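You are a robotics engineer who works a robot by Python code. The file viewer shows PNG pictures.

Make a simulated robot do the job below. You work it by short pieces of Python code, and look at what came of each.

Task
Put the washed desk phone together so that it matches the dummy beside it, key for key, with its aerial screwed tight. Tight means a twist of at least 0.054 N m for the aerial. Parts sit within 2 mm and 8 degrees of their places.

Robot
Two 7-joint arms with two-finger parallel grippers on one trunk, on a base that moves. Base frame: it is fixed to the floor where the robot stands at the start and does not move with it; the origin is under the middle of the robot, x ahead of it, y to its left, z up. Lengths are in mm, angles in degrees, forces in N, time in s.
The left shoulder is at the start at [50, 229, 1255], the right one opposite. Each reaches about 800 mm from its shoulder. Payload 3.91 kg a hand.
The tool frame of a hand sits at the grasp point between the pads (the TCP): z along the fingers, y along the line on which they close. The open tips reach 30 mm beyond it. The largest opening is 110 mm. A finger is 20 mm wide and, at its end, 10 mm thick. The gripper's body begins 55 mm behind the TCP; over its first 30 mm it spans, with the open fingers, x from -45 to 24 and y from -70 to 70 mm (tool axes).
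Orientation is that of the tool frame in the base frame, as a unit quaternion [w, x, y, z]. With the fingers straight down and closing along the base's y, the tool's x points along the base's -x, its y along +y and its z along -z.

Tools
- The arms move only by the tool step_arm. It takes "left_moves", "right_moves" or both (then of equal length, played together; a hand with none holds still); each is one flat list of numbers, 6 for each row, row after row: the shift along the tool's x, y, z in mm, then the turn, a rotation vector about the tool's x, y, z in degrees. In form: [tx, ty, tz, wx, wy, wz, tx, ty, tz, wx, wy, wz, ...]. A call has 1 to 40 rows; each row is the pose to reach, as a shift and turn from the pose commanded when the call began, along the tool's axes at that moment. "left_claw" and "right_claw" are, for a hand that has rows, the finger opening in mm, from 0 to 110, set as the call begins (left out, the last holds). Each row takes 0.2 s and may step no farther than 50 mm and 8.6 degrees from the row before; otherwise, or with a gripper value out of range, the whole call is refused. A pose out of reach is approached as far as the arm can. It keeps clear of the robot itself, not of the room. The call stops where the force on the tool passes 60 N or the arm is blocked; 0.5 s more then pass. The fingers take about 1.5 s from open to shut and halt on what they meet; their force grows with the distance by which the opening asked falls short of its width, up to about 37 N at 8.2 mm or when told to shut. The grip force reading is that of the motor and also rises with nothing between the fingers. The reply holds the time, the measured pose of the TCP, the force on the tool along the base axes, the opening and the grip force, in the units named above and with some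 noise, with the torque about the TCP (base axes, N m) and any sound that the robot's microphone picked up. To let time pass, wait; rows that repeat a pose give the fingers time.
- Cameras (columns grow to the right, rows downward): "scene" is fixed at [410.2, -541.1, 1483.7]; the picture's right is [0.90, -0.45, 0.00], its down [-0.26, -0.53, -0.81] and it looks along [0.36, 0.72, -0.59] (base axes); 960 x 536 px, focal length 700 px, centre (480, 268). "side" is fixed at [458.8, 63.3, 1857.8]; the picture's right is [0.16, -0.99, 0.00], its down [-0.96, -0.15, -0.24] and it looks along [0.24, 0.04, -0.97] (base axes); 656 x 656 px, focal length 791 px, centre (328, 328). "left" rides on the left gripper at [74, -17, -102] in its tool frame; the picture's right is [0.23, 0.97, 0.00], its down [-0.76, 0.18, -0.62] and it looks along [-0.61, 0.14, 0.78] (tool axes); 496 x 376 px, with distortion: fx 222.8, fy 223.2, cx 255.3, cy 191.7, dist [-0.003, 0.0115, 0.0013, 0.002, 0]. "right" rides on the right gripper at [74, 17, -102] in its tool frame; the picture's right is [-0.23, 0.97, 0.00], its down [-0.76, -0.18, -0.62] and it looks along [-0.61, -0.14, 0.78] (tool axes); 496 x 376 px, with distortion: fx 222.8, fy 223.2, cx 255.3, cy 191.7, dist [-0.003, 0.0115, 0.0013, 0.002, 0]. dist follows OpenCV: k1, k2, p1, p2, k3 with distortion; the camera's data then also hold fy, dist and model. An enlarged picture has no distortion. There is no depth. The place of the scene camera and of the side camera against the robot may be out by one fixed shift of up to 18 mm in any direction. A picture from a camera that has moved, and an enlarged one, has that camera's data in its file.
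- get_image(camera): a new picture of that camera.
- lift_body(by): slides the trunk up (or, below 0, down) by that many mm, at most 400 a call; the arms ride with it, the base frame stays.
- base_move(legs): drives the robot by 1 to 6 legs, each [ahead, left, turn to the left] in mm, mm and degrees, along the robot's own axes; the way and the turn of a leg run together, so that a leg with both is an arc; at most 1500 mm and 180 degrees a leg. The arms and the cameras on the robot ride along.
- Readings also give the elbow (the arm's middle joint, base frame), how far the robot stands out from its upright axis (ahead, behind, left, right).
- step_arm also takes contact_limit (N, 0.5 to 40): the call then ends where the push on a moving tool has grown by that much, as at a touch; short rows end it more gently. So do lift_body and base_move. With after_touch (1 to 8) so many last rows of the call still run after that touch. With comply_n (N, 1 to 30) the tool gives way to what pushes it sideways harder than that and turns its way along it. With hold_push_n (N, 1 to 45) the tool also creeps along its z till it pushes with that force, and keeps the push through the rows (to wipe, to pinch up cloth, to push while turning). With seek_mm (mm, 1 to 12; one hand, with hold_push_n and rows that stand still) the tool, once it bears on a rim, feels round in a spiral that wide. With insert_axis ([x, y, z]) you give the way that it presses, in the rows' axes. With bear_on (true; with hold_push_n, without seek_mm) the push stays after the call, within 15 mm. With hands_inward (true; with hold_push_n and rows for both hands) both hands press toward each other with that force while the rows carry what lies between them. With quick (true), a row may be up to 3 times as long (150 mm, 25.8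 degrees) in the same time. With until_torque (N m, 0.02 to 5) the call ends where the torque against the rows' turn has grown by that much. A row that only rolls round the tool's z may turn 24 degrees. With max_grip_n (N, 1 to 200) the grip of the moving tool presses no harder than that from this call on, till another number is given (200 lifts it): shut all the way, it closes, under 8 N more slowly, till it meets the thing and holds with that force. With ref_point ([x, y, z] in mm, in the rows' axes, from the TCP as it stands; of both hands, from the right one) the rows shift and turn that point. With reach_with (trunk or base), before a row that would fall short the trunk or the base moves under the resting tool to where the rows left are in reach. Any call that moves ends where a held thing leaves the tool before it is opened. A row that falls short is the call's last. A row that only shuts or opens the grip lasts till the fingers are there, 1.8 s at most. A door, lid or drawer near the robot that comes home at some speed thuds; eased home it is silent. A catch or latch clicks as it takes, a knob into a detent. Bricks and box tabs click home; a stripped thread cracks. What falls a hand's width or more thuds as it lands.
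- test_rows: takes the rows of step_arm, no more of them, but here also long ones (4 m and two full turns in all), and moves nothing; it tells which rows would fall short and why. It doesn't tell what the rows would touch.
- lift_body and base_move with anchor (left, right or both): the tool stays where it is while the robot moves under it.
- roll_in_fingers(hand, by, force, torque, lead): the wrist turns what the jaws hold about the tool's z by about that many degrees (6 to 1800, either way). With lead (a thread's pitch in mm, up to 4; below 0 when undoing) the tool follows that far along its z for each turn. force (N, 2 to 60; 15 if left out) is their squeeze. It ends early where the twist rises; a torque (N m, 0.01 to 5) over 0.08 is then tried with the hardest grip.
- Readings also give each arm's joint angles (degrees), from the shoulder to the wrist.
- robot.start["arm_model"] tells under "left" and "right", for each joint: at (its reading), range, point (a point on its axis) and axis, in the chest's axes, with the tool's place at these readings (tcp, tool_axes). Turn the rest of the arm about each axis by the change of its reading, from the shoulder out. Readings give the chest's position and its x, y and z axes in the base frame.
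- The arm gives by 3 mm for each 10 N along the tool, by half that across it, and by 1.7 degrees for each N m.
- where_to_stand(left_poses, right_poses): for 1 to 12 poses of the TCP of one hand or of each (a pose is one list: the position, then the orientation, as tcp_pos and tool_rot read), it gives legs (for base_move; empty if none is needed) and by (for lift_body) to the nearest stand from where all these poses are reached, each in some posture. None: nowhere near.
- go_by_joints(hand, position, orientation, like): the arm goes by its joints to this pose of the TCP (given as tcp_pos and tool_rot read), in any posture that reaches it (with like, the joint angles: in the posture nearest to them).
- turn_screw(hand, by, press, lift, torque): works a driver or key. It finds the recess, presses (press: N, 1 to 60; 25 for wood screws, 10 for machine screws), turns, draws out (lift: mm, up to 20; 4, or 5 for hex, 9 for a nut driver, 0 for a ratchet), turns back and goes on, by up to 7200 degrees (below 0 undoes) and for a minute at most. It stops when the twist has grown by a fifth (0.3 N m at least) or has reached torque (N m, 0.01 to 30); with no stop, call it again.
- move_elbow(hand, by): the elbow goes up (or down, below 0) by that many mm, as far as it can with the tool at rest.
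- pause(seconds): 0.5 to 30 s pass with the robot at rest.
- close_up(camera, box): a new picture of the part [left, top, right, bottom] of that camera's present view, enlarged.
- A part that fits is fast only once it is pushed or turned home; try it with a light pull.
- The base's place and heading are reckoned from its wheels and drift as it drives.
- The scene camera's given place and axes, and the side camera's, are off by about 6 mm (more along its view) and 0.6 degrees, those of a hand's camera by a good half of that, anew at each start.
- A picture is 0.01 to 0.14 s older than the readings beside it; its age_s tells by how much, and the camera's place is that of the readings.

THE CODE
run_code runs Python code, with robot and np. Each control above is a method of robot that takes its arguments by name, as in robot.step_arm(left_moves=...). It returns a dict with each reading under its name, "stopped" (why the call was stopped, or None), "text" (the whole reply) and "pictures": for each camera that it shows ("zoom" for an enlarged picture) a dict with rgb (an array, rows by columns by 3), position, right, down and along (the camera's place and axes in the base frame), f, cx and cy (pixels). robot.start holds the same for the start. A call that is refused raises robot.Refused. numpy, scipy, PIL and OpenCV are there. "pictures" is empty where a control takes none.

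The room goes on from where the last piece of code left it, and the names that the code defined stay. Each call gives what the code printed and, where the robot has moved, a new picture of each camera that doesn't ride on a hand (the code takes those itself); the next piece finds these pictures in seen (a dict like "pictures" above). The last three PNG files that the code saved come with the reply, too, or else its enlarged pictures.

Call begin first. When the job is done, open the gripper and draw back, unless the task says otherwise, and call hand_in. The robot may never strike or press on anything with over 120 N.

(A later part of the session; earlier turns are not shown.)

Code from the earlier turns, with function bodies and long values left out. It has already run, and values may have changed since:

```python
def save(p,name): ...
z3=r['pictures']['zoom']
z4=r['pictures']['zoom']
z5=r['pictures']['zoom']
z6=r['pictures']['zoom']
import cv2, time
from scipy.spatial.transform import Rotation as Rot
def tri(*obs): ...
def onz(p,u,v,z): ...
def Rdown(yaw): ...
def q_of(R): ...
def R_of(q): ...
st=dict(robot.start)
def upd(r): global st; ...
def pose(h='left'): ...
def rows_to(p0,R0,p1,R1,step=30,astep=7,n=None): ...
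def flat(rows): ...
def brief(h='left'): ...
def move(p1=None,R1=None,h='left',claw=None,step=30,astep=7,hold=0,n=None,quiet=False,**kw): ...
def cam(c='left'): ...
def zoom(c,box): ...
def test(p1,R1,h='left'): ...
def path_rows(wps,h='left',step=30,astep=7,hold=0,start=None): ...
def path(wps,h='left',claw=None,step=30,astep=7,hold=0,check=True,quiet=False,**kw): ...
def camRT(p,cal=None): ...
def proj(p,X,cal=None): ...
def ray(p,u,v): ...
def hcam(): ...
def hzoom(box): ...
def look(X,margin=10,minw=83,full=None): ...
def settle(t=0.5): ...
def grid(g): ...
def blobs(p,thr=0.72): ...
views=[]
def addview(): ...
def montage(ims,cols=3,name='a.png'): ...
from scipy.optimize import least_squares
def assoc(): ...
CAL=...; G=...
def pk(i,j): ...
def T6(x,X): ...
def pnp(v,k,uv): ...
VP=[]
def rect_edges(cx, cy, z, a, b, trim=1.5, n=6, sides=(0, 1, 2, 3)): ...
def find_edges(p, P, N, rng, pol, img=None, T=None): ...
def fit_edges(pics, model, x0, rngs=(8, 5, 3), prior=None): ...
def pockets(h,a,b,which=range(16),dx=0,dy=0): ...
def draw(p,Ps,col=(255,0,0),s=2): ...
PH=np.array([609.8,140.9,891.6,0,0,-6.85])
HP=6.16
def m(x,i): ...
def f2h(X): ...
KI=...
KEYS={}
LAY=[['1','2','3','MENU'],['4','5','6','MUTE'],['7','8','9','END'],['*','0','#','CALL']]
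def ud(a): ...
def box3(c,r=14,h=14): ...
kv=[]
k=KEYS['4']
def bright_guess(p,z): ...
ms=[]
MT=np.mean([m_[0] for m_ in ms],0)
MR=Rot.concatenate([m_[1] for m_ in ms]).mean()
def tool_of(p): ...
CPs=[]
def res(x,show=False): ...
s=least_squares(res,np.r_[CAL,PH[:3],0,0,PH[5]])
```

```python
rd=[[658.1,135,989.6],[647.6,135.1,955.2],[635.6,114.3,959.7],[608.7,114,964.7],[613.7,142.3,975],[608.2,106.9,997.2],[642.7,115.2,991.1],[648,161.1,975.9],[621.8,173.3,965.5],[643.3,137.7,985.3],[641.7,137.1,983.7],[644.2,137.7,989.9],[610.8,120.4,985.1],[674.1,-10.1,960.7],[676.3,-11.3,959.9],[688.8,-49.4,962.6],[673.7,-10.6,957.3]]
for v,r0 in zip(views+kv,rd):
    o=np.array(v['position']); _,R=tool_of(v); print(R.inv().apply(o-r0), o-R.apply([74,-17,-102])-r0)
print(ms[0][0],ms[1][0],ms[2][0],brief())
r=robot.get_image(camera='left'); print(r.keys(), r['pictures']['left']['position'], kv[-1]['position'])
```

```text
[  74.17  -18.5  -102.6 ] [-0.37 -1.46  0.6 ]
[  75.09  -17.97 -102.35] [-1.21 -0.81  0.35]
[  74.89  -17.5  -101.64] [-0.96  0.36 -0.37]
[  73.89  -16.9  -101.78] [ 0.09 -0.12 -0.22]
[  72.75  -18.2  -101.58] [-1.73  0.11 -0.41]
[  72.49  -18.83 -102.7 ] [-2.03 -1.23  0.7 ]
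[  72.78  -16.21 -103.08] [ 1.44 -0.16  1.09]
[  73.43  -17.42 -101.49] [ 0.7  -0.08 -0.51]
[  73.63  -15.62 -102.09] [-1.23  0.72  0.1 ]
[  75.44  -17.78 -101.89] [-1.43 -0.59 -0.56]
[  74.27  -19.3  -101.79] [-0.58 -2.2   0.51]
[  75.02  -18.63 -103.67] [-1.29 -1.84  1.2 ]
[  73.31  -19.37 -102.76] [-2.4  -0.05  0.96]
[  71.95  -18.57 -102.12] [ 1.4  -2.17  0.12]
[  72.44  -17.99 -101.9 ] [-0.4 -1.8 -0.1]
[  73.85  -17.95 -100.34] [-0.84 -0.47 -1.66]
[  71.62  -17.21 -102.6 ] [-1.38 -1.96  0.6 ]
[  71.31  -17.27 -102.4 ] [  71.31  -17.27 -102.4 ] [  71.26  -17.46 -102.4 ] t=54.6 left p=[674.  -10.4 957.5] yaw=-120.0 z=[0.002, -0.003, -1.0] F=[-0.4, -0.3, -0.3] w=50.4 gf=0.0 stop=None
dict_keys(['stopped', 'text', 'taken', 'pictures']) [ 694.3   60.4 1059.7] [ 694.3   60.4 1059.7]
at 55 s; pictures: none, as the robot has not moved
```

```python
MOUNT=np.r_[74,-17,-102,MR.as_rotvec(degrees=True)]   # camera in tool frame
def camRT(p,cal=None):
    if p.get('hand') and 'tp' in p:
        c=MOUNT if cal is None else cal
        return (p['tR']*Rot.from_rotvec(c[3:],degrees=True)).as_matrix(), p['tp']+p['tR'].apply(c[:3])
    Rc=np.array([p['right'],p['down'],p['along']],float).T
    U,_,Vt=np.linalg.svd(Rc); Rc=U@Vt
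    o=np.array(p['position'],float)
    if p.get('hand'):
        o=o+Rc@CAL[:3]; Rc=Rc@Rot.from_rotvec(CAL[3:],degrees=True).as_matrix()
    return Rc,o
def tag(p):
    p=dict(p); p['hand']=True; p['tp'],p['tR']=pose(); p['w']=st['left_gripper_width']; p['J']=st['left_joint angles']; return p
def hcam(): return tag(cam('left'))
def hzoom(box): return tag(zoom('left',box))
views2=[]; c=PH[:2]
path([([670,40,985],Rdown(-110))],claw=100)
for yaw,hz,off,tl in [(-140,970,10,(0,0)),(-98,960,30,(0,0)),(-98,985,30,(15,0)),(-98,990,20,(0,-18)),(-50,955,30,(0,0)),(-40,990,40,(0,0)),(-8,985,40,(0,0)),(-8,955,30,(0,0)),(-8,985,30,(0,-18)),(-8,985,30,(18,0)),(-8,990,30,(-15,0)),(30,965,30,(0,0)),(82,960,30,(0,0)),(50,980,30,(0,0)),(-8,965,30,(0,0))]:
    d=ud(yaw)[:2]
    try:
        path([(list(c+d*off)+[hz],Rdown(yaw)*Rot.from_euler('xy',tl,degrees=True))],quiet=True); settle()
        views2.append(look(grid(G),margin=18))
    except RuntimeError as e: print(yaw,e)
def phone_pose(v,x0=None,which=range(16),disp=True):
    P,N=pockets(HP,7.5,10.0,which)
    if disp:
        P2,N2=rect_edges(69,0,HP,15.55,38.8,n=10); P=np.vstack([P,P2]);N=np.vstack([N,N2])
    return fit_edges([v],lambda x,i:(T6(x,P),Rot.from_rotvec(x[3:],degrees=True).apply(N),1),PH if x0 is None else x0,rngs=(14,7,3))
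CP2=[]
for v in views2:
    b=blobs(v); g=grid(G); pts=np.array([onz(v,u,w,G[2]) for u,w,_,_ in b]); D=np.linalg.norm(pts[:,None]-g[None],axis=2); k=D.argmin(1); ok=D.min(1)<7
    x,e=pnp(v,k[ok],b[ok,:2]); x,e,n,fr=phone_pose(v,x); print(x,round(e,2),n,fr)
    Rc,o=camRT(v); Rp=Rot.from_rotvec(x[3:],degrees=True); CP2.append((Rp.inv().apply(o-x[:3]),Rp.inv()*Rot.from_matrix(Rc)))
M0=MOUNT.copy()
def res(x,show=False):
    out=[]; Rp=Rot.from_rotvec([x[9],x[10],0],degrees=True)*Rot.from_euler('z',x[11],degrees=True)
    for v,(o,R) in zip(views2,CP2):
        Rt=Rp*R*Rot.from_rotvec(x[3:6],degrees=True).inv(); pt=Rp.apply(o)+x[6:9]-Rt.apply(x[:3])
        e=pt-v['tp']; w=(Rt*v['tR'].inv()).as_rotvec(degrees=True)
        if show: print(e,w)
        out+=list(e/0.4)+list(w/0.12)
    return np.r_[out,(x[:3]-M0[:3])/3]
s=least_squares(res,np.r_[M0,PH[:3],0,0,PH[5]]); print(M0,s.x); res(s.x,True)
print(np.sqrt(np.diag(np.linalg.inv(s.jac.T@s.jac))))
```

```text
t=55.5 left p=[669.7  38.6 984.3] yaw=-110.0 z=[0.008, -0.004, -1.0] F=[0.1, -0.1, -0.3] w=99.8 gf=0.0 stop=None
[610.64 140.73 891.14  -0.13  -0.19  -6.8 ] 0.06 268 1.0
[611.65 139.9  892.4   -0.05   0.07  -6.82] 0.06 281 1.0
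[611.22 139.24 889.79  -0.05  -0.03  -6.67] 0.05 281 1.0
[612.07 140.23 892.62  -0.03  -0.1   -6.65] 0.06 254 1.0
[611.51 139.97 893.04   0.18   0.11  -6.69] 0.05 271 1.0
[613.01 140.5  890.17   0.24   0.08  -6.7 ] 0.06 277 1.0
[612.4  141.53 890.64   0.21   0.16  -6.71] 0.06 266 1.0
[613.08 141.97 891.14   0.24   0.19  -6.61] 0.07 260 1.0
[613.4  141.06 892.14   0.25   0.14  -6.56] 0.06 268 1.0
[612.22 141.21 891.43   0.08   0.2   -6.78] 0.07 270 0.9962962962962963
[611.68 141.86 890.77   0.1    0.17  -6.64] 0.06 256 1.0
[612.28 142.66 891.18   0.16   0.35  -6.64] 0.07 282 1.0
[611.2  142.86 890.85   0.04   0.14  -6.61] 0.07 268 1.0
[612.51 143.42 890.21   0.13   0.24  -6.67] 0.05 287 1.0
[612.49 140.75 891.02   0.17   0.11  -6.63] 0.06 261 1.0
[  74.    -17.   -102.    -32.44  -25.69   73.85] [  75.56  -16.83 -102.7   -32.34  -25.8    73.67  611.25  141.4   891.85    0.      0.13   -6.56]
[-0.11 -0.51  0.03] [0.04 0.17 0.12]
[-0.44 -0.08 -1.28] [ 0.07 -0.12  0.13]
[-0.07  0.6   1.36] [ 0.04 -0.01 -0.02]
[-0.65 -0.53 -0.97] [0.05 0.02 0.02]
[ 0.77  0.48 -1.83] [-0.04 -0.07  0.  ]
[-0.46  0.4   1.06] [-0.08 -0.02  0.02]
[0.33 0.1  0.53] [-0.04  0.    0.02]
[-0.38 -0.51  0.05] [-0.07 -0.03 -0.08]
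[-0.51  0.5  -0.48] [-0.05  0.02 -0.07]
[ 0.39 -0.02 -0.21] [ 0.08 -0.09  0.08]
[ 1.04 -0.3   0.42] [ 0.07  0.02 -0.03]
[-0.   -0.27  0.  ] [-0.05 -0.09 -0.04]
[0.25 0.1  0.27] [-0.07  0.17 -0.08]
[-0.46 -0.62  0.91] [-0.06  0.06 -0.02]
[0.3  0.67 0.13] [-0.    0.05 -0.06]
[0.16 0.23 0.63 0.06 0.08 0.18 0.14 0.14 0.63 0.04 0.04 0.19]
at 84 s; pictures: scene, side, 210_zoom.png, 215_zoom.png, 220_zoom.png
```

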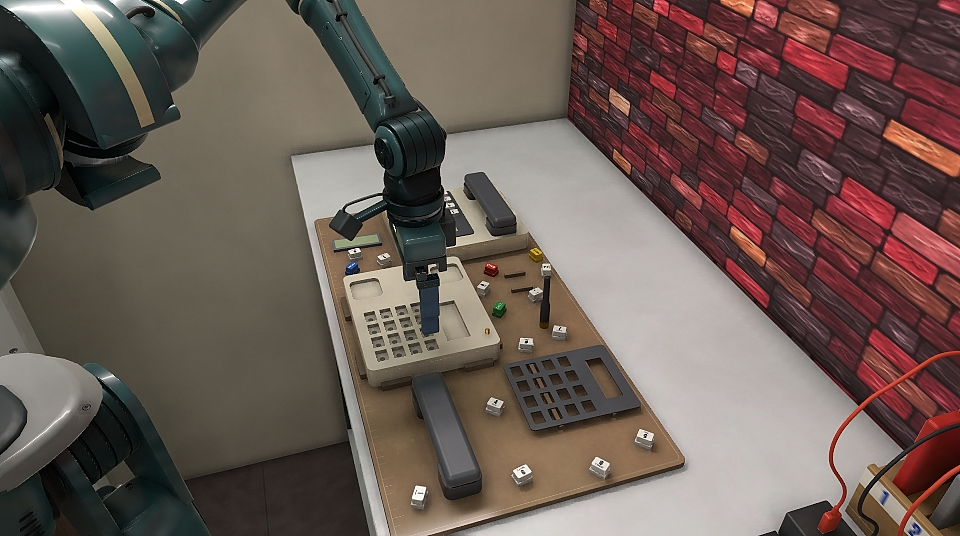

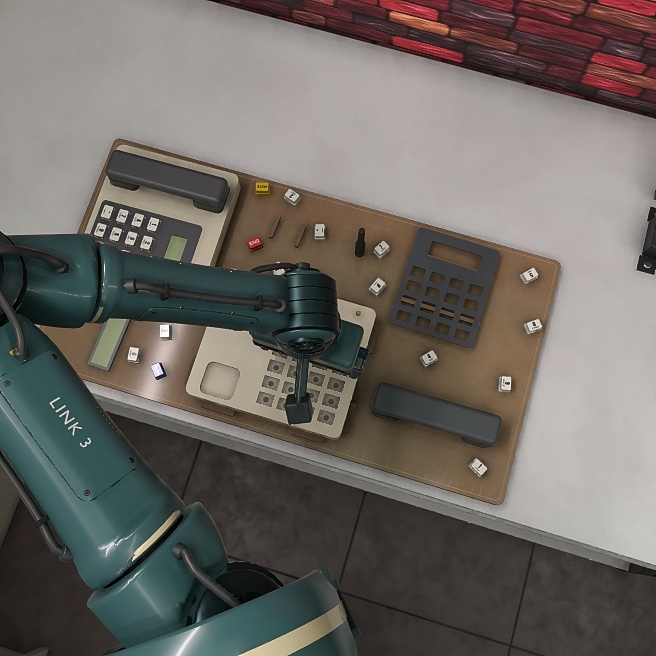

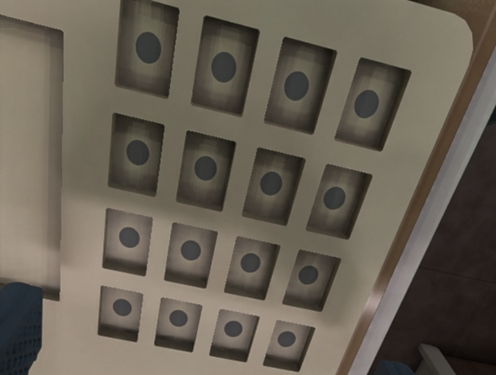

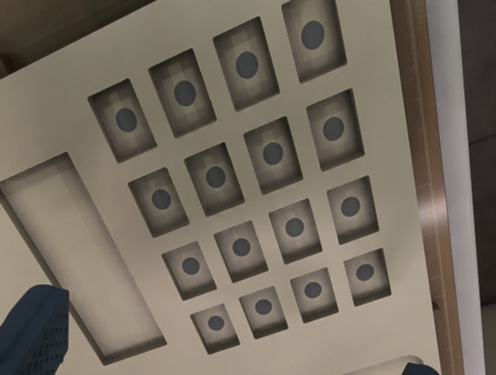

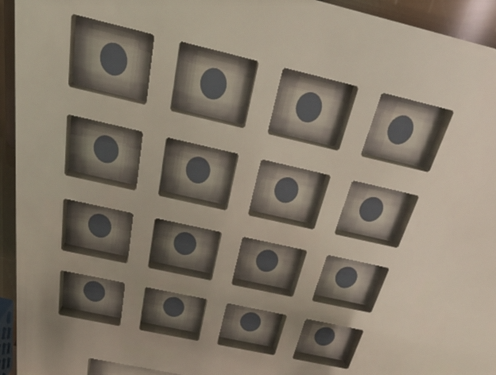

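```python
MOUNT=s.x[:6].copy(); PH=np.array([611.25,141.4,891.85,0,0,-6.6])
def t2w(X): 
    p,R=pose(); return R.apply(X)+p
def claw(w,n=4,**kw):
    return upd(robot.step_arm(left_moves=[0.]*6*n,left_claw=float(w),**kw))
path([([630,215,965],Rdown(-8))],claw=30); claw(30); settle()
ims=[]
for w in (30,14,0):
    claw(w,n=6); settle(); w_=st['left_gripper_width']; print(brief())
    z=look(t2w([[0,-25,0],[0,25,0],[12,0,35],[-12,0,35]]),margin=5)
    pts=[]
    for sg in(-1,1):
        for yy in (w_/2,w_/2+10):
            pts+=[[x,sg*yy,30] for x in np.linspace(-10,10,11)]
        pts+=[[10,sg*w_/2,zz] for zz in np.linspace(0,30,16)]
    ims.append(draw(z,t2w(pts)))
montage(ims,2)
```

```text
t=85.2 left p=[627.3 215.7 963.8] yaw=-8.1 z=[-0.004, 0.0, -1.0] F=[-0.7, -0.2, 0.1] w=30.7 gf=0.1 stop=None
t=88.4 left p=[627.8 215.6 963.9] yaw=-8.1 z=[-0.006, 0.002, -1.0] F=[0.3, -0.8, -0.7] w=30.7 gf=0.0 stop=None
t=90.5 left p=[627.8 215.6 963.9] yaw=-8.1 z=[-0.006, 0.002, -1.0] F=[0.4, 0.6, -0.3] w=13.6 gf=0.1 stop=None
t=92.6 left p=[627.8 215.6 963.9] yaw=-8.1 z=[-0.006, 0.002, -1.0] F=[-0.5, 0.6, -0.1] w=0.0 gf=24.5 stop=None
at 93 s; pictures: scene, side, a.png
```

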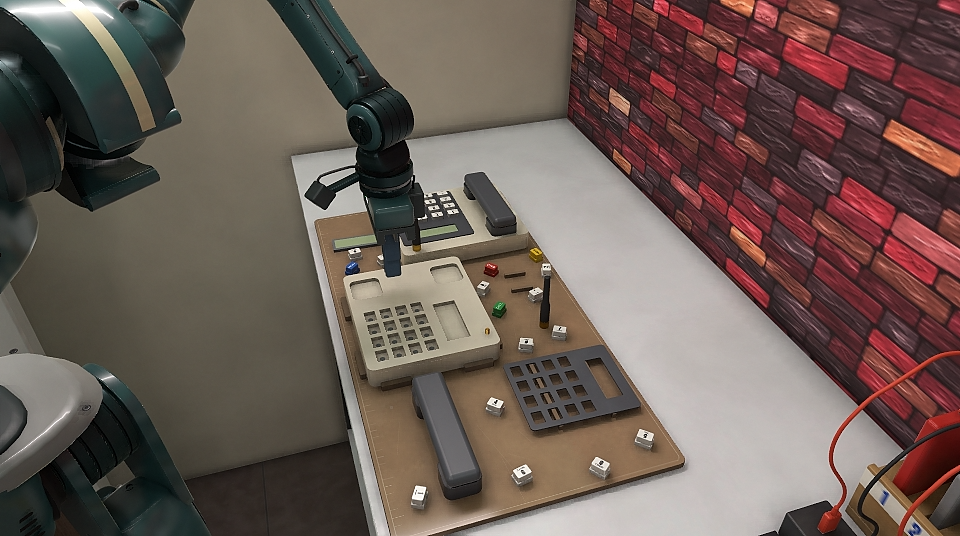

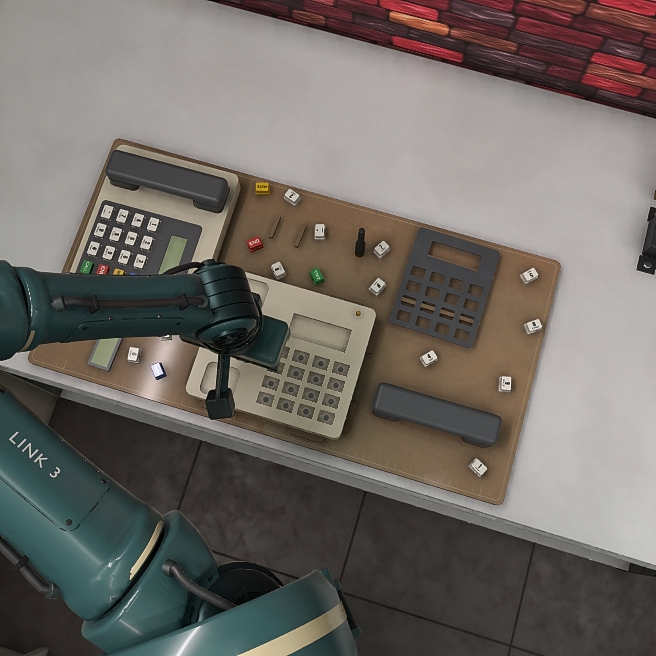

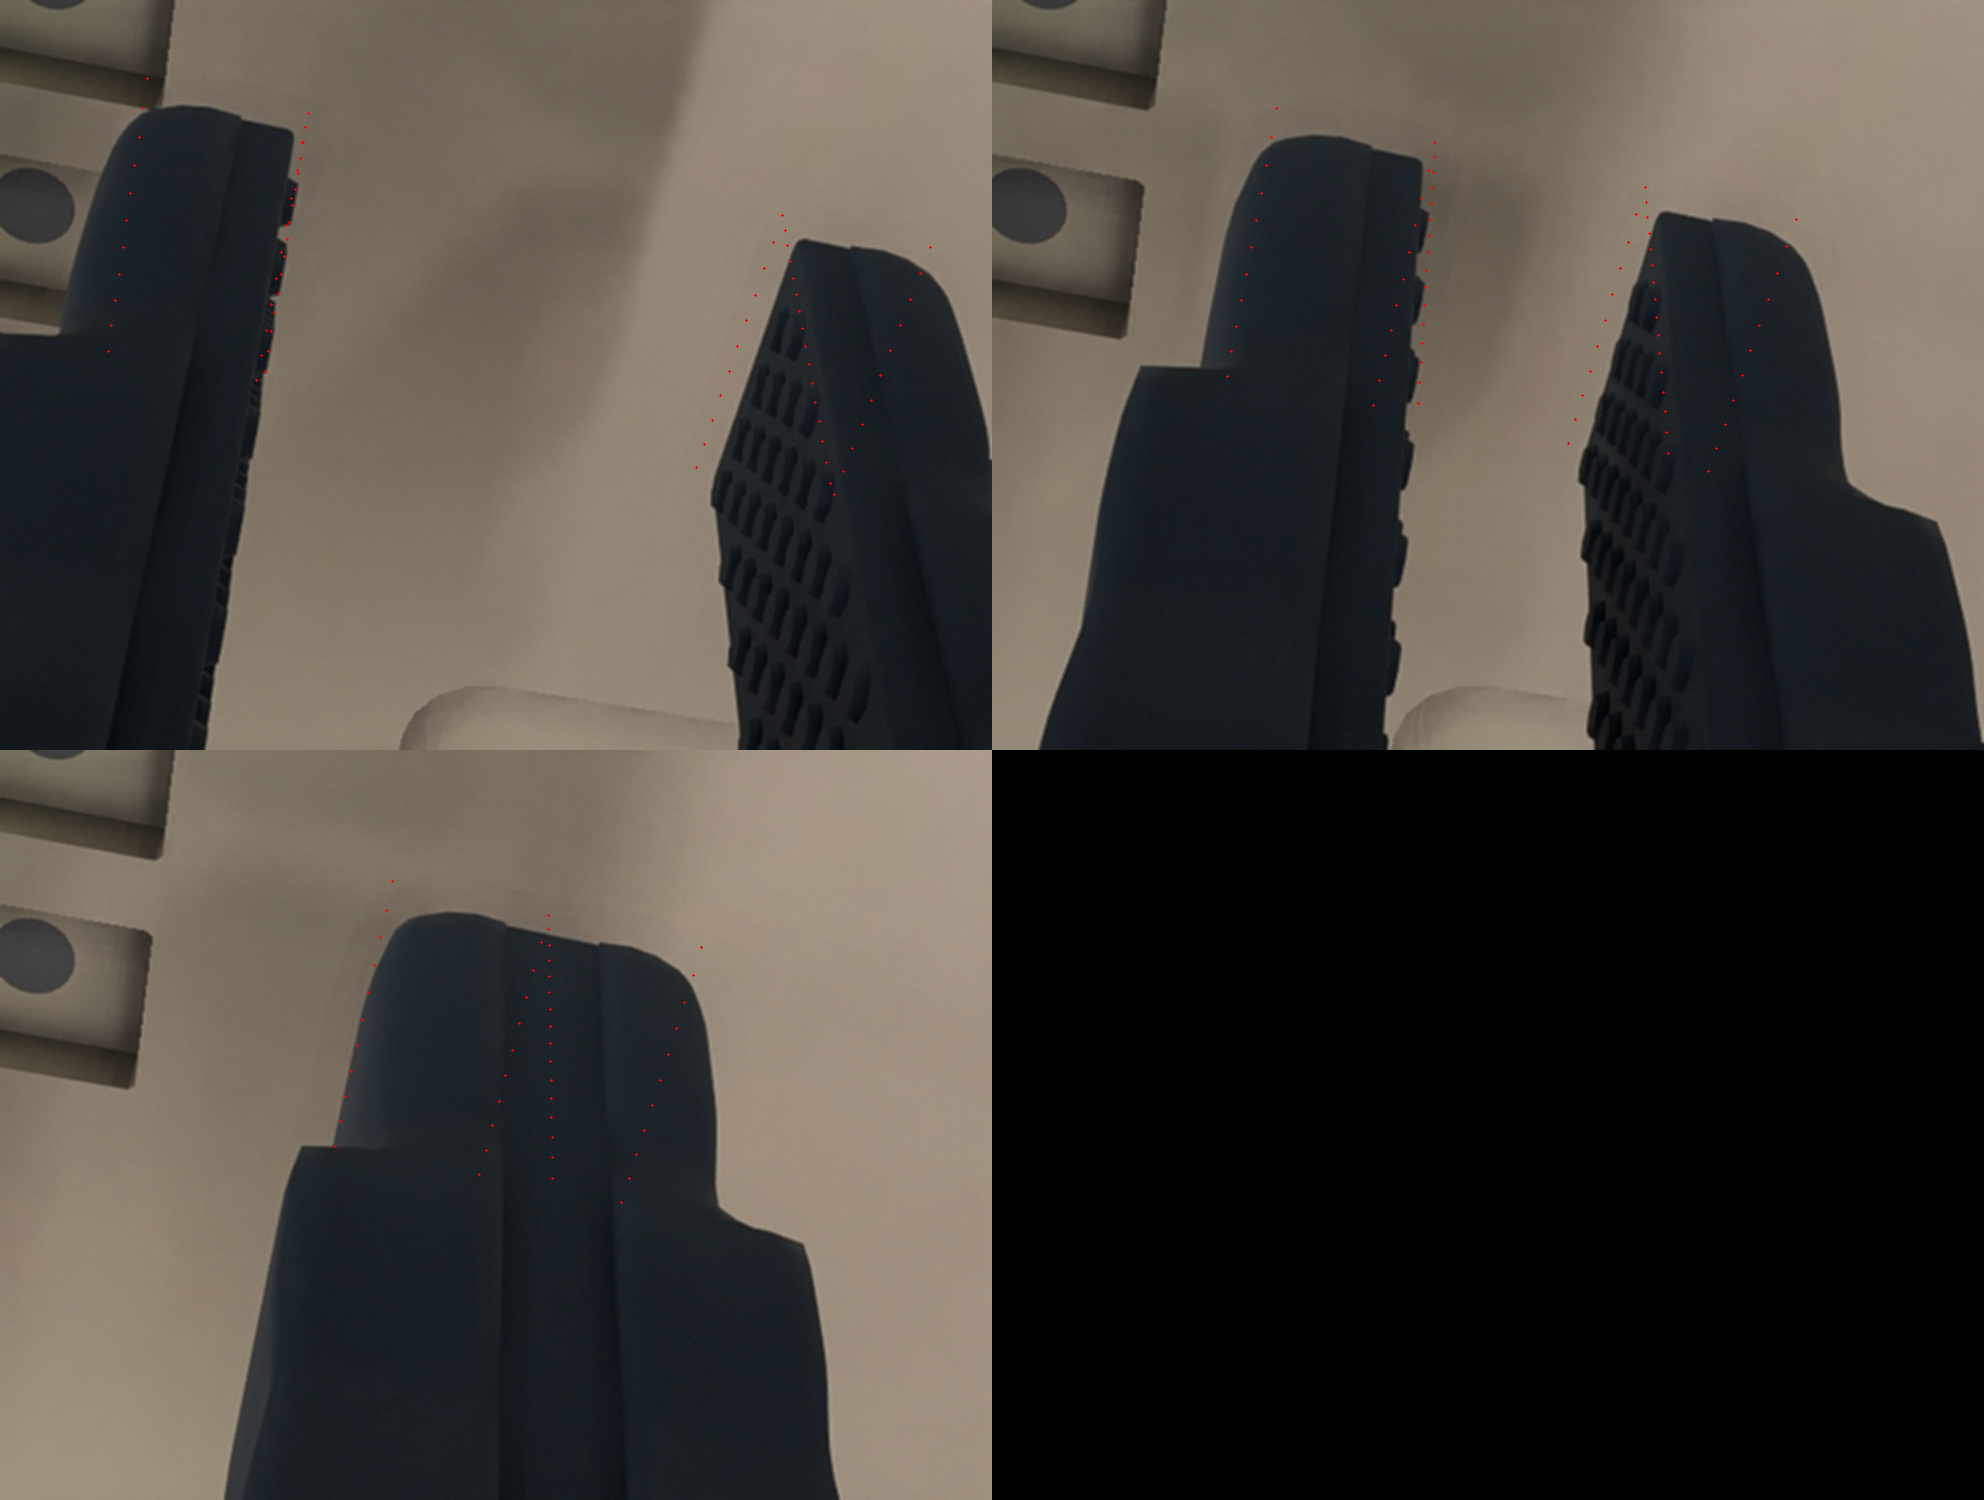

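```python
path([([630,210,940],Rdown(-8))]); settle()
v=look(grid(G),margin=18); x,e,n,fr=phone_pose(v); print(x,e,n,fr,brief())
p,R=pose()
r=move(p-[0,0,18],R,step=1,contact_limit=3); print(r['text'])
settle(); print(brief())
v=look(grid(G),margin=18); x,e,n,fr=phone_pose(v); print(x,e,n,fr)
p,R=pose(); print('TCP above phone top',Rot.from_rotvec(x[3:],degrees=True).inv().apply(p-x[:3])-[0,0,HP])
save(hcam(),'a.png')
move(p+[0,0,40],R)
```

```text
t=93.3 left p=[630.4 210.3 940.2] yaw=-8.0 z=[-0.0, -0.002, -1.0] F=[0.0, -0.9, 0.6] w=0.0 gf=25.2 stop=None
[610.87 141.66 892.19  -0.08   0.14  -6.55] 0.07417673976573408 261 1.0 t=93.8 left p=[630.7 210.1 940.3] yaw=-8.0 z=[-0.0, -0.002, -1.0] F=[-0.3, -0.1, -0.1] w=0.0 gf=25.0 stop=None
t=97.3 left p=[632.2 211.3 927.6] yaw=-8.0 z=[-0.0, -0.002, -1.0] F=[-1.2, -0.4, 0.3] w=0.0 gf=25.0 stop=stopped in row 15 (left hand): the force on the tool changed by as much as was asked; the commanded pose now lies on the row's line, as far along as the tool got
t: 97.3
left_tcp_pos: [632.2, 211.3, 927.6]
left_tool_rot: [0.0, 0.07, 0.998, -0.001]
left_contact_force: [-1.2, -0.4, 0.3]
left_ft_torque: [0.0, -0.03, 0.02]
left_gripper_width: 0.0
left_gripper_force: 25.0
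left_joint angles: [49.6, 121.1, -101.6, 126.1, 77.5, -40.4, 59.8]
left_elbow: [538.0, 379.6, 1349.9]
right_tcp_pos: [249.0, -332.2, 1117.6]
right_tool_rot: [0.0, 0.496, 0.868, 0.001]
right_contact_force: [-0.1, 0.6, -0.2]
right_ft_torque: [0.0, 0.01, 0.02]
right_gripper_width: 110.0
right_gripper_force: 0.1
right_joint angles: [89.0, 35.6, -79.7, 112.0, -87.1, 99.3, -103.3]
right_elbow: [-38.7, -401.7, 1258.5]
left joints allow a turn about the tool's z of: [240.0, -110.0]
trunk travel left (down, up): [-479.0, 24.0]
robot x, y, heading: [138.5, 71.7, -59.5]
stands out: [447.0, 295.0, 564.0, 456.0]
chest position: [137.9, 69.7, 1258.9]
chest axes: [[0.5103, -0.86, 0.0], [0.86, 0.5103, 0.0001], [-0.0001, 0.0, 1.0]]
stopped in row 15 (left hand): the force on the tool changed by as much as was asked; the commanded pose now lies on the row's line, as far along as the tool got
t=97.8 left p=[632.2 211.3 927.6] yaw=-8.0 z=[-0.0, -0.002, -1.0] F=[-0.6, -0.6, 0.3] w=0.0 gf=25.8 stop=None
[611.34 142.04 891.9   -0.08   0.13  -6.55] 0.07859574016883673 256 1.0
TCP above phone top [12.75 71.14 29.67]
t=98.7 left p=[630.5 211.7 968.7] yaw=-8.0 z=[0.002, -0.002, -1.0] F=[0.5, -0.1, 0.4] w=0.0 gf=25.2 stop=None
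at 99 s; pictures: scene, side, a.png
```

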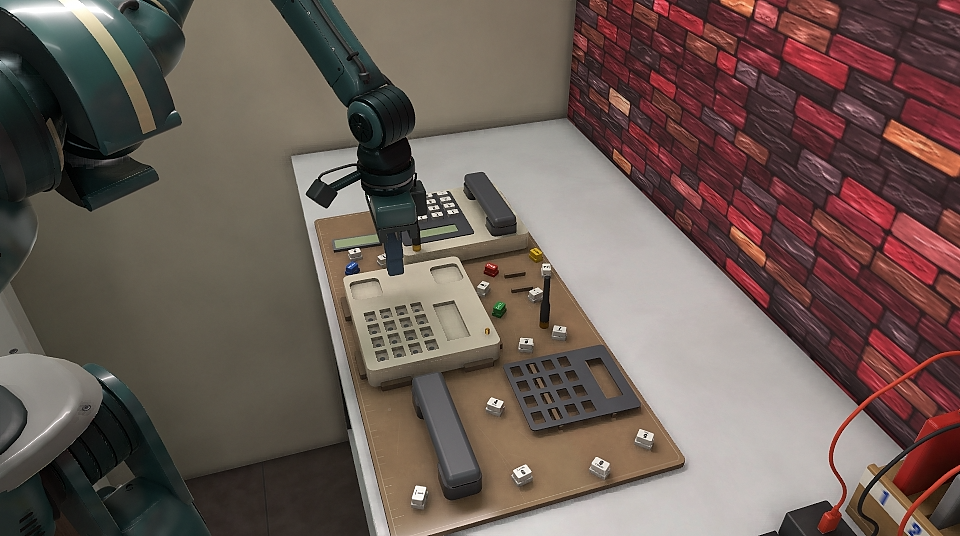

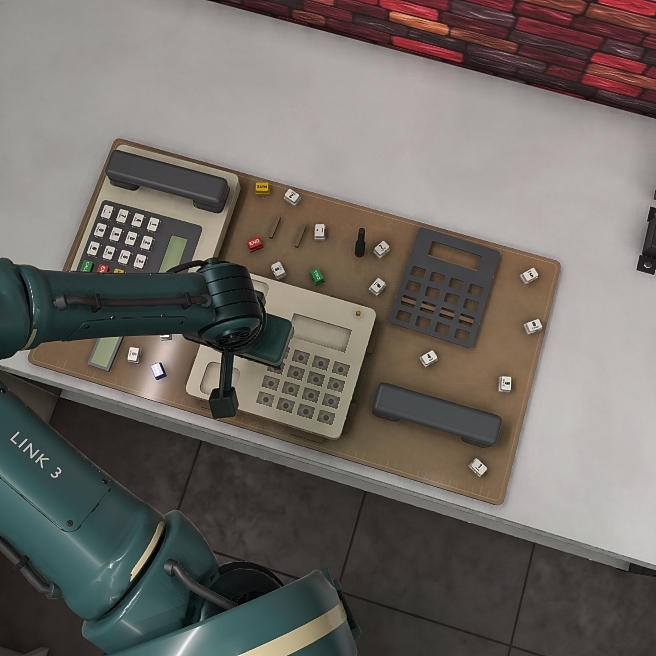

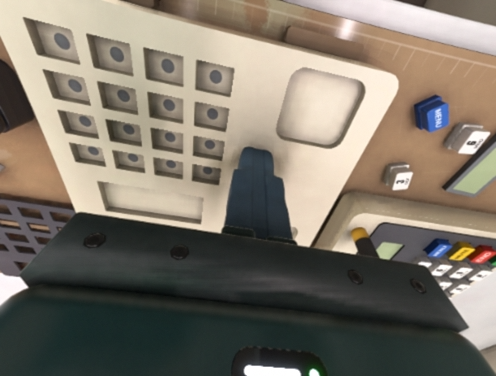

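```python
kv=[]; k=KEYS['4']; 
path([([680,100,975],Rdown(-8))],claw=50)
for yaw,off,hz in [(60,-20,945),(0,-20,945),(-80,-20,945),(-150,-20,945)]:
    path([(k[:3]*[1,1,0]+ud(yaw)*off+[0,0,hz],Rdown(yaw))],claw=50); settle()
    kv.append(look(box3(k),margin=0,minw=60))
for z_ in (877,879,881,883):
    print(z_,[np.round(np.r_[g_[0],g_[1],g_[2]],1).tolist() for g_ in [bright_guess(v,z_) for v in kv]])
montage([cv2.resize(v['rgb'],None,fx=1.5,fy=1.5,interpolation=cv2.INTER_CUBIC) for v in kv],2)
```

```text
t=100.2 left p=[681.   99.  973.6] yaw=-7.7 z=[-0.0, -0.002, -1.0] F=[1.0, 0.1, 0.1] w=50.3 gf=0.1 stop=None
t=102.7 left p=[665.7 -27.8 944.9] yaw=60.0 z=[0.001, 0.005, -1.0] F=[0.2, -0.9, 0.2] w=50.3 gf=0.0 stop=None
t=105.3 left p=[655.2 -12.4 944.5] yaw=-0.2 z=[0.008, -0.0, -1.0] F=[0.1, -0.5, -0.2] w=50.3 gf=0.1 stop=None
t=108.5 left p=[671.5   9.  945.7] yaw=-80.3 z=[-0.001, -0.002, -1.0] F=[-0.3, -0.1, 0.4] w=50.3 gf=0.1 stop=None
t=111.5 left p=[693.7  -0.2 943.8] yaw=-150.0 z=[-0.004, 0.001, -1.0] F=[0.2, 0.3, 1.1] w=50.3 gf=0.1 stop=None
877 [[675.8, -5.0, 11.1, 16.0, 39.1], [678.9, -7.1, 12.3, 17.3, 40.3], [676.5, -12.8, 12.1, 17.5, 40.5], [671.8, -10.1, 12.0, 17.3, 41.2]]
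879 [[675.5, -6.1, 11.0, 15.8, 39.1], [677.7, -7.4, 12.2, 17.1, 40.3], [676.1, -11.7, 12.0, 17.3, 40.5], [672.8, -9.4, 11.9, 17.1, 41.2]]
881 [[675.1, -7.2, 10.9, 15.6, 39.1], [676.5, -7.6, 12.0, 16.9, 40.3], [675.7, -10.6, 11.8, 17.1, 40.5], [673.7, -8.6, 11.8, 16.9, 41.2]]
883 [[674.7, -8.4, 10.7, 15.4, 39.1], [675.4, -7.9, 11.9, 16.7, 40.3], [675.3, -9.5, 11.7, 16.9, 40.5], [674.6, -7.9, 11.6, 16.7, 41.2]]
at 112 s; pictures: scene, side, a.png
```

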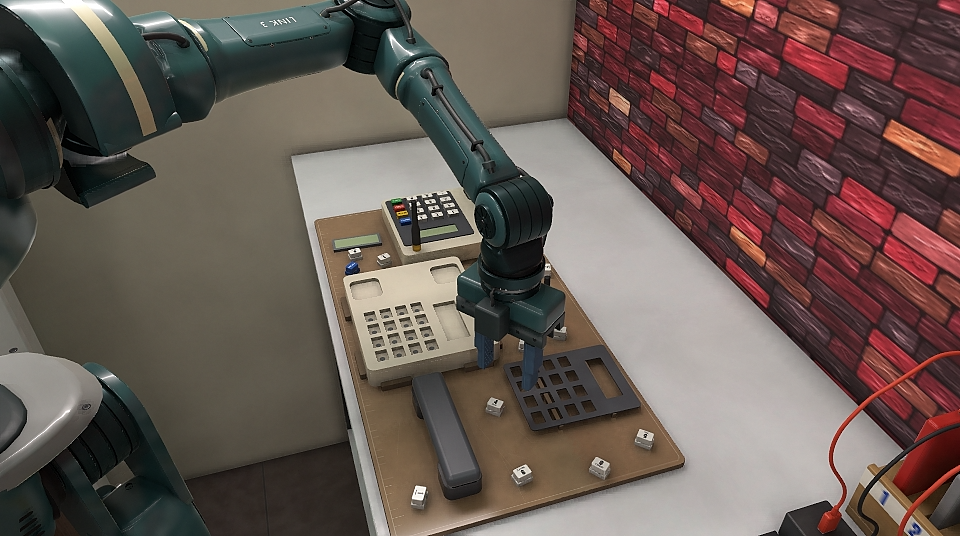

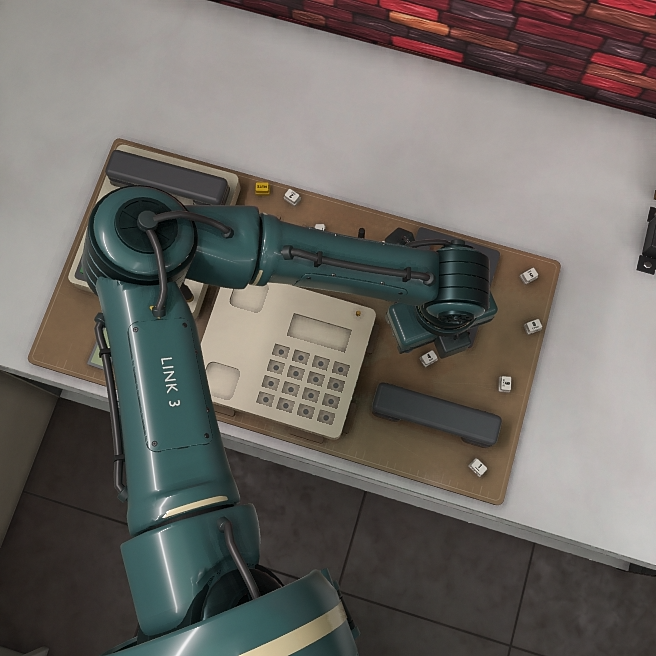

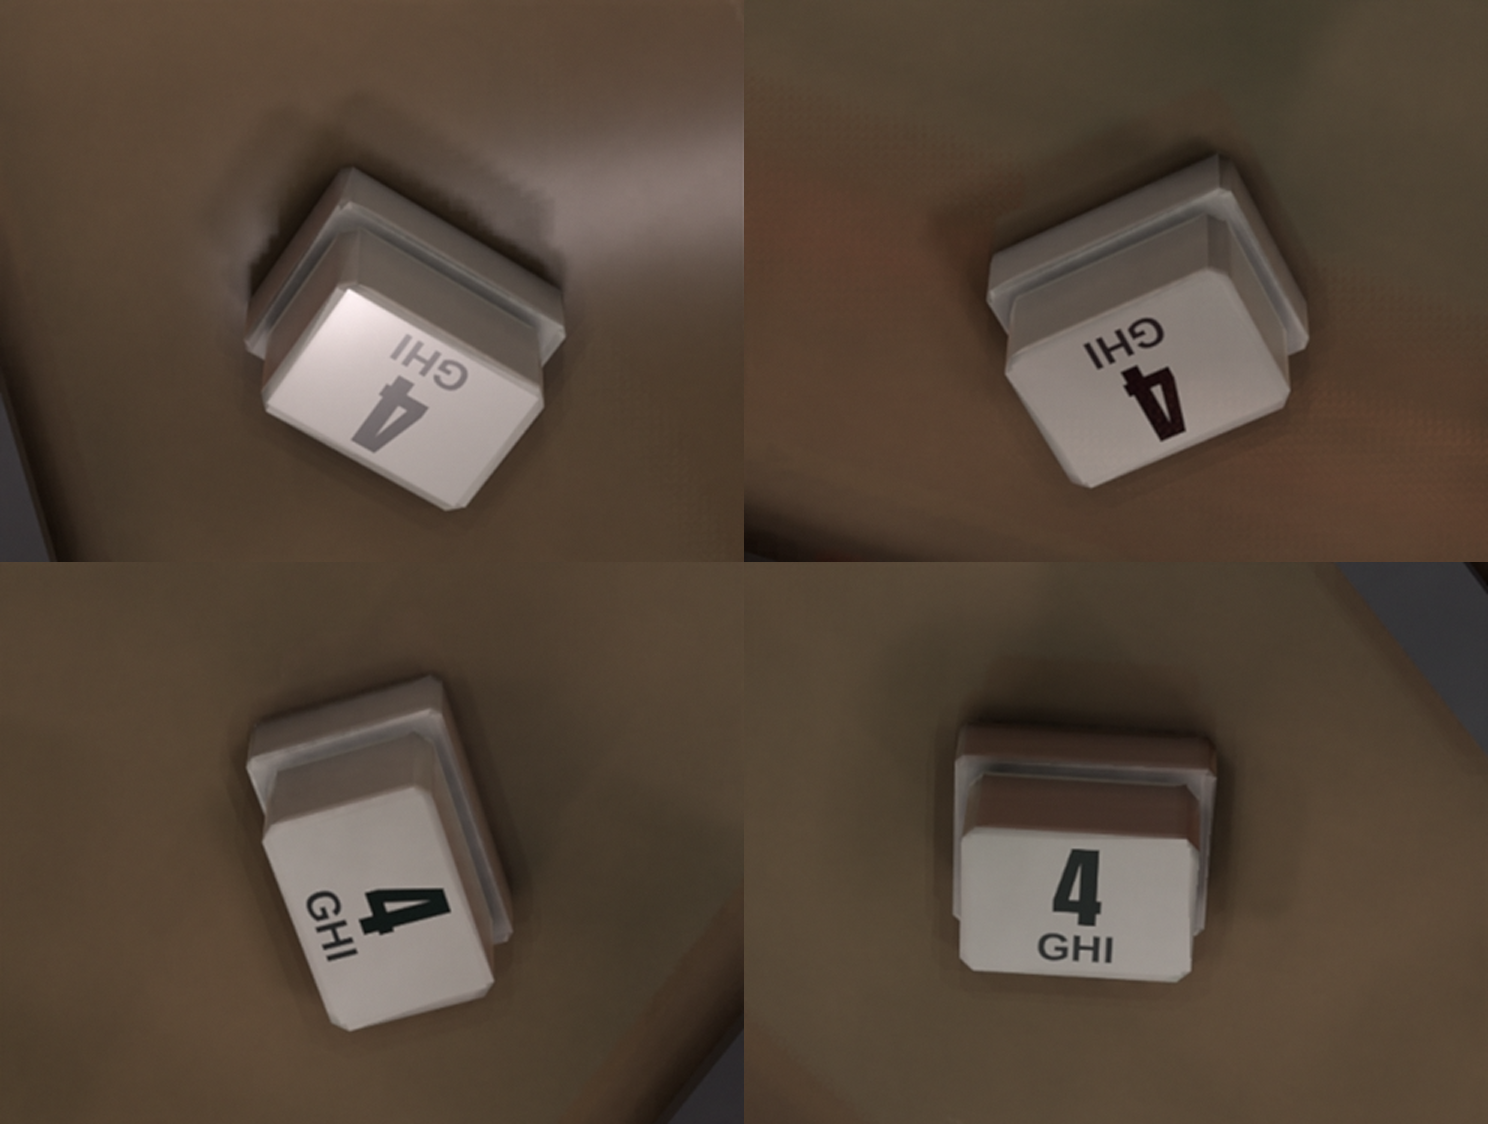

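```python
def hit_box(o,P,lo,hi):
    d=P-o; d=np.where(np.abs(d)<1e-9,1e-9,d); t1=(np.array(lo)-o)/d; t2=(np.array(hi)-o)/d
    tn=np.minimum(t1,t2).max(1); tf=np.maximum(t1,t2).min(1)
    return (tn<tf)&(tn<0.9995)&(tf>0)
def key_pts(D):
    a,b,A,B,hf,hb=D
    L=[rect_edges(0,0,0,a,b,trim=1.6,n=9),rect_edges(0,0,-hf,A,B,trim=1.5,n=9),rect_edges(0,0,-hb,A,B,trim=1.5,n=9)]
    return np.vstack([l[0] for l in L]),np.vstack([l[1] for l in L]),np.repeat([0,1,2],36)
def key_vis(D,o):
    P,N,lv=key_pts(D); a,b,A,B,hf,hb=D
    face=((o-P)*N).sum(1)/np.linalg.norm(o-P,axis=1)
    occ=hit_box(o,P,[-a-.4,-b-.4,-hf+.3],[a+.4,b+.4,.4])
    return (lv==0)|((lv==1)&~occ)|((lv==2)&(face>0.15))
KD=np.array([5.85,8.4,7,9.5,7,12])
def kpose(x): return Rot.from_euler('z',x[3],degrees=True),np.array(x[:3])
ZK=883.5
k0=[675,-8.3,ZK,40.3]
vis=[key_vis(KD,kpose(k0)[0].inv().apply(camRT(v)[1]-k0[:3])) for v in kv]
def m(x,i,top=False):
    P,N,lv=key_pts(x[:6]); R,t=kpose([x[6+3*i],x[7+3*i],ZK,x[8+3*i]]); s_=vis[i]&((lv==0)|(not top))
    return R.apply(P[s_])+t,R.apply(N[s_]),-1
x0=np.r_[KD,np.tile([675,-8.3,40.3],4)]
x,e,n,fr=fit_edges(kv,lambda x,i:m(x,i,True),x0,rngs=(18,8,4),prior=lambda y:(y[2:6]-KD[2:6])); print(x,e,n,fr)
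x,e,n,fr=fit_edges(kv,m,x,rngs=(8,5,3)); print(x,e,n,fr)
montage([draw(v,m(x,i)[0]) for i,v in enumerate(kv)],2)
```

```text
[  5.99   8.47   7.     9.5    7.    12.   674.32  -8.58  39.61 675.12  -7.98  39.91 675.29  -9.24  39.61 674.78  -7.39  40.11] 0.23299102918220954 148 0.8918918918918919
[  5.99   8.45   7.05   9.53   8.59  13.33 674.32  -8.58  39.58 675.08  -8.01  39.73 675.29  -9.24  39.61 675.    -7.74  39.59] 0.27731149382990383 282 0.8723404255319149
at 112 s; pictures: a.png
```

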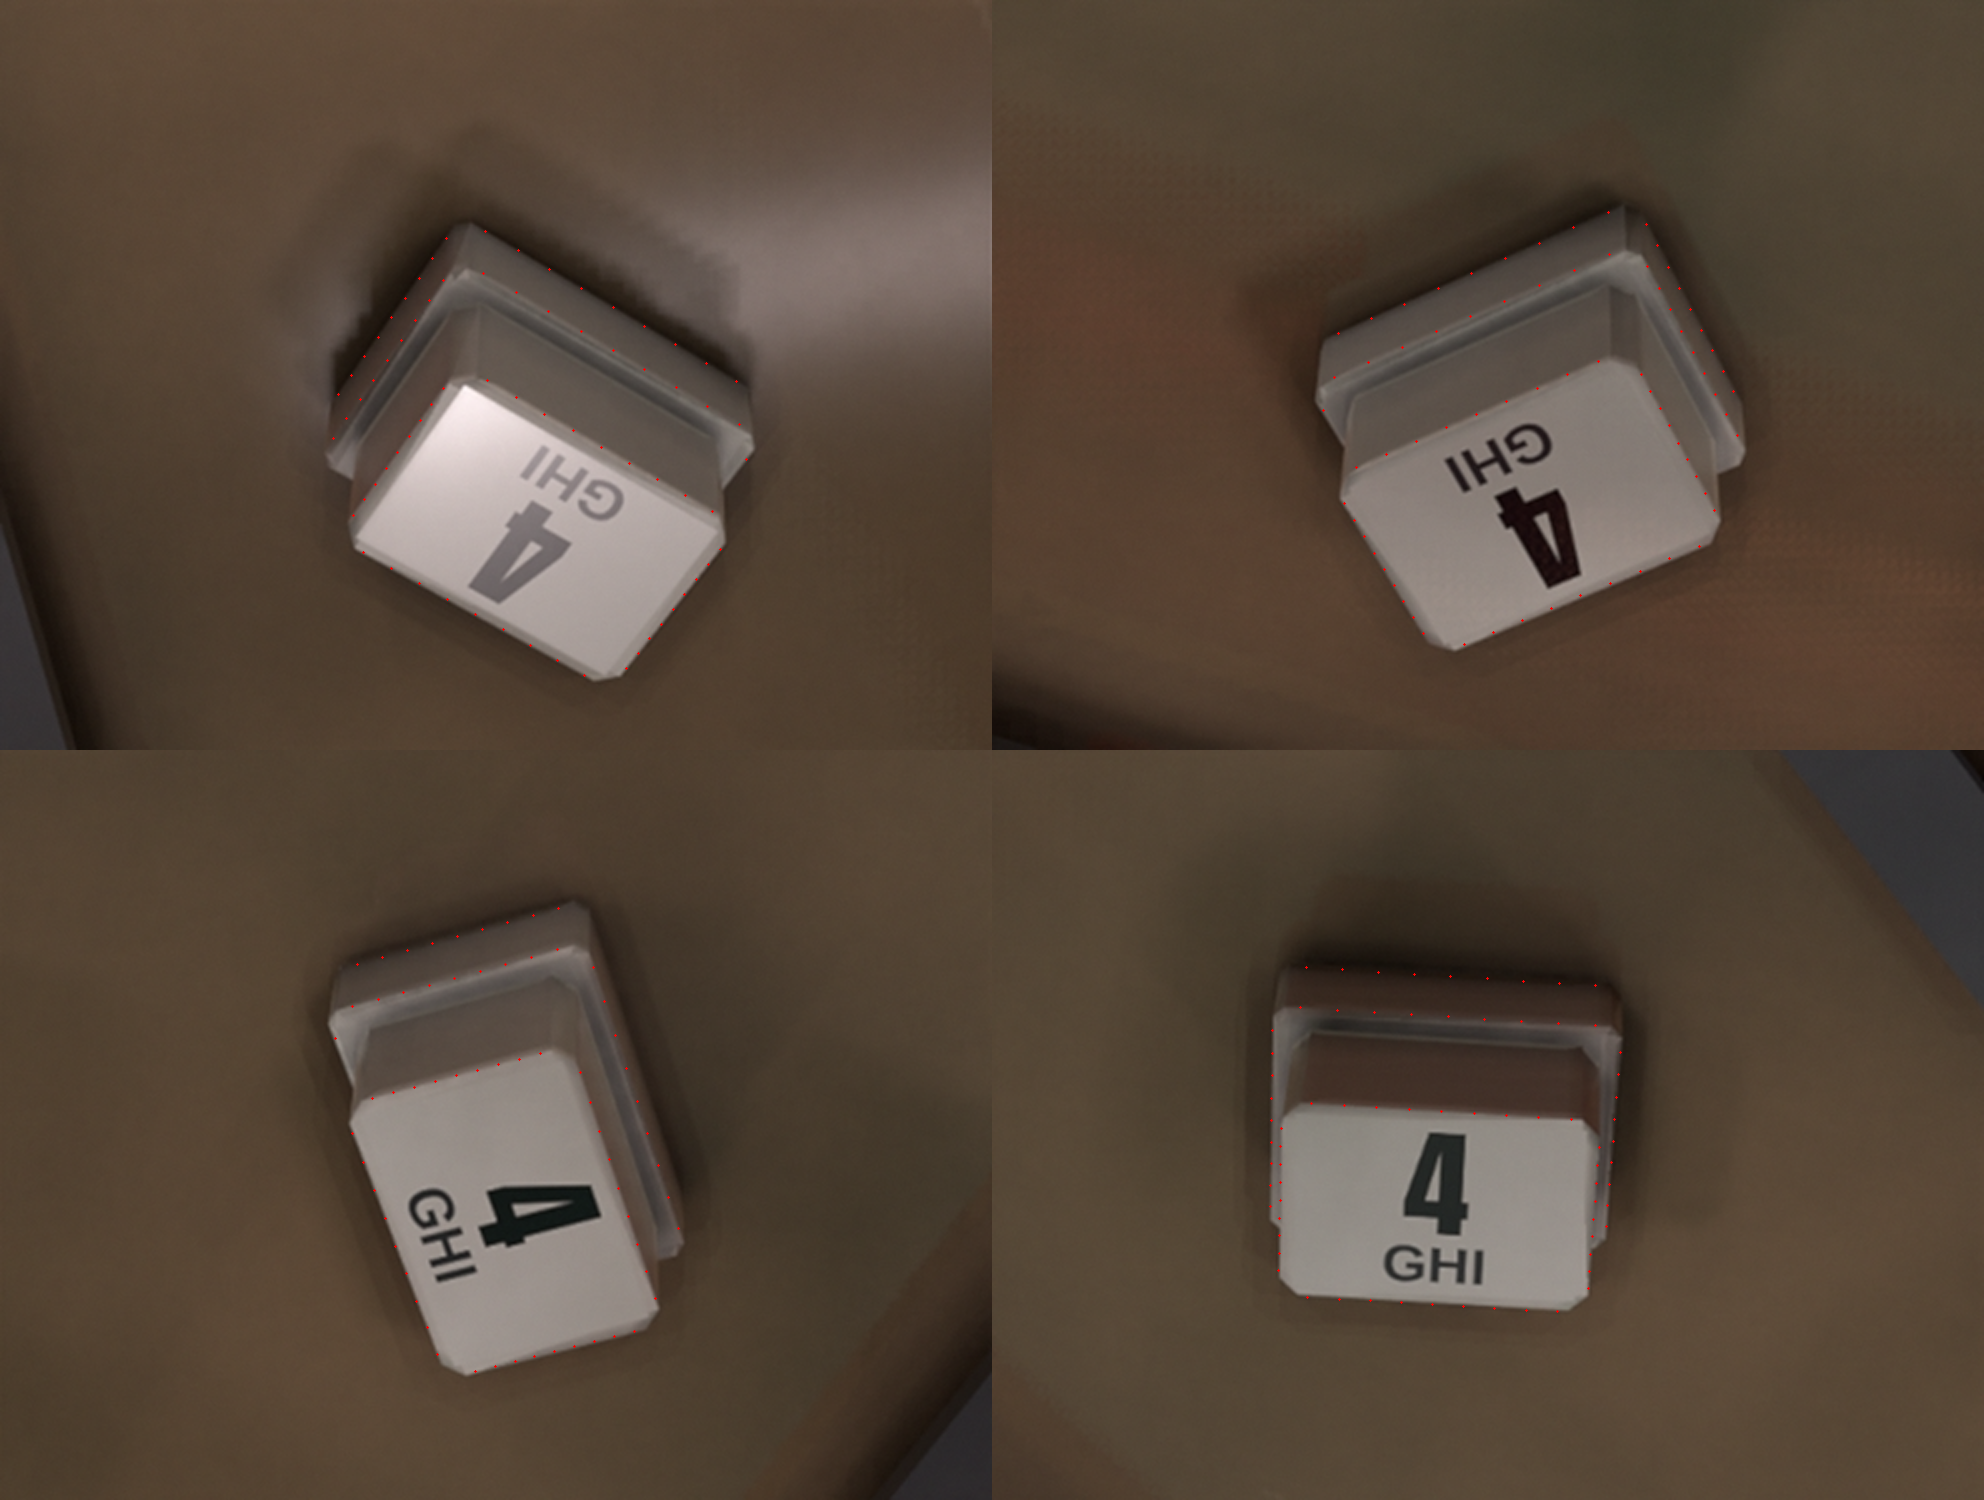

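```python
KD=np.array([5.99,8.46,7.05,9.53,8.6,13.4])
def rel(d,w=(0,0,0),n=1,hold=1,**kw):
    # shift d and turn w, both in base axes
    p,R=pose(); dt=R.inv().apply(np.array(d,float)); wt=R.inv().apply(np.array(w,float))
    rows=[list(dt*i/n)+list(wt*i/n) for i in range(1,n+1)]; rows+=[rows[-1]]*hold
    return upd(robot.step_arm(left_moves=flat(rows),**kw))
path([([680,30,965],Rdown(-110)),([620,130,945],Rdown(-96.6))],claw=20); settle()
def meas():
    v=look(grid(G),margin=18); x,e,n,fr=phone_pose(v); p,R=pose()
    return Rot.from_euler('z',-6.6,degrees=True).apply(Rot.from_rotvec(x[3:],degrees=True).inv().apply(p-x[:3]))+PH[:3],p
a0,b0=meas(); print(a0,b0)
for d in [(0.4,0,0)]*3+[(-0.4,0,0)]*3+[(0,0.4,0)]*3+[(0,-0.4,0)]*3+[(0,0,-1.5)]*4+[(0,0,1.5)]*2:
    rel(d,hold=2); a,b=meas(); print(d,'cam',a-a0,'read',b-b0,st['t'],st['chest position'][2]); a0,b0=a,b
```

```text
t=114.4 left p=[618.4 127.8 944.1] yaw=-96.6 z=[0.002, 0.004, -1.0] F=[-1.4, -0.3, 1.0] w=20.2 gf=0.1 stop=None
[618.6  127.59 944.44] [618.5 127.7 944.2]
(0.4, 0, 0) cam [ 0.42  0.94 -0.01] read [ 0.5  0.5 -0.3] 115.5 1261.8
(0.4, 0, 0) cam [0.34 0.69 0.68] read [-0.1 -0.5  1.3] 116.2 1261.8
(0.4, 0, 0) cam [ 1.01 -0.38 -0.09] read [ 1.   1.7 -0.3] 116.9 1261.8
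(-0.4, 0, 0) cam [ 0.   -0.12  1.03] read [ 0.7 -0.7  1. ] 117.6 1261.8
(-0.4, 0, 0) cam [ 0.04  0.1  -0.  ] read [0.1 0.  0. ] 118.3 1261.8
(-0.4, 0, 0) cam [-0.03 -0.01 -0.01] read [-0.1  0.   0. ] 119.0 1261.8
(0, 0.4, 0) cam [ 0.   -0.02 -0.01] read [0. 0. 0.] 119.7 1261.8
(0, 0.4, 0) cam [-0.01  0.01  0.  ] read [0. 0. 0.] 120.4 1261.8
(0, 0.4, 0) cam [-0.28  1.68  0.02] read [0.1 1.  0.3] 121.1 1261.8
(0, -0.4, 0) cam [0.01 0.01 0.03] read [0. 0. 0.] 121.8 1261.8
(0, -0.4, 0) cam [ 0.31 -0.82  0.06] read [-0.6 -0.6  0.9] 122.5 1261.8
(0, -0.4, 0) cam [-0.14  0.18 -0.05] read [-0.2  0.2  0. ] 123.2 1261.8
(0, 0, -1.5) cam [-0.43 -0.82 -1.  ] read [-0.5 -1.7 -1.5] 123.9 1261.8
(0, 0, -1.5) cam [-0.04 -0.01 -2.15] read [ 1.3  1.4 -3.2] 124.6 1261.8
(0, 0, -1.5) cam [ 0.03 -0.02 -1.53] read [-0.6 -0.6 -0.7] 125.3 1261.8
(0, 0, -1.5) cam [ 0.89 -0.45 -2.19] read [-0.5  0.  -2.3] 126.0 1261.8
(0, 0, 1.5) cam [-0.9   0.49  2.2 ] read [-0.9  2.   0.7] 126.7 1261.8
(0, 0, 1.5) cam [-0.05 -0.05  1.51] read [ 0.5 -2.1  3.3] 127.4 1261.8
at 127 s; pictures: scene, side, 326_zoom.png, 329_zoom.png, 332_zoom.png
```

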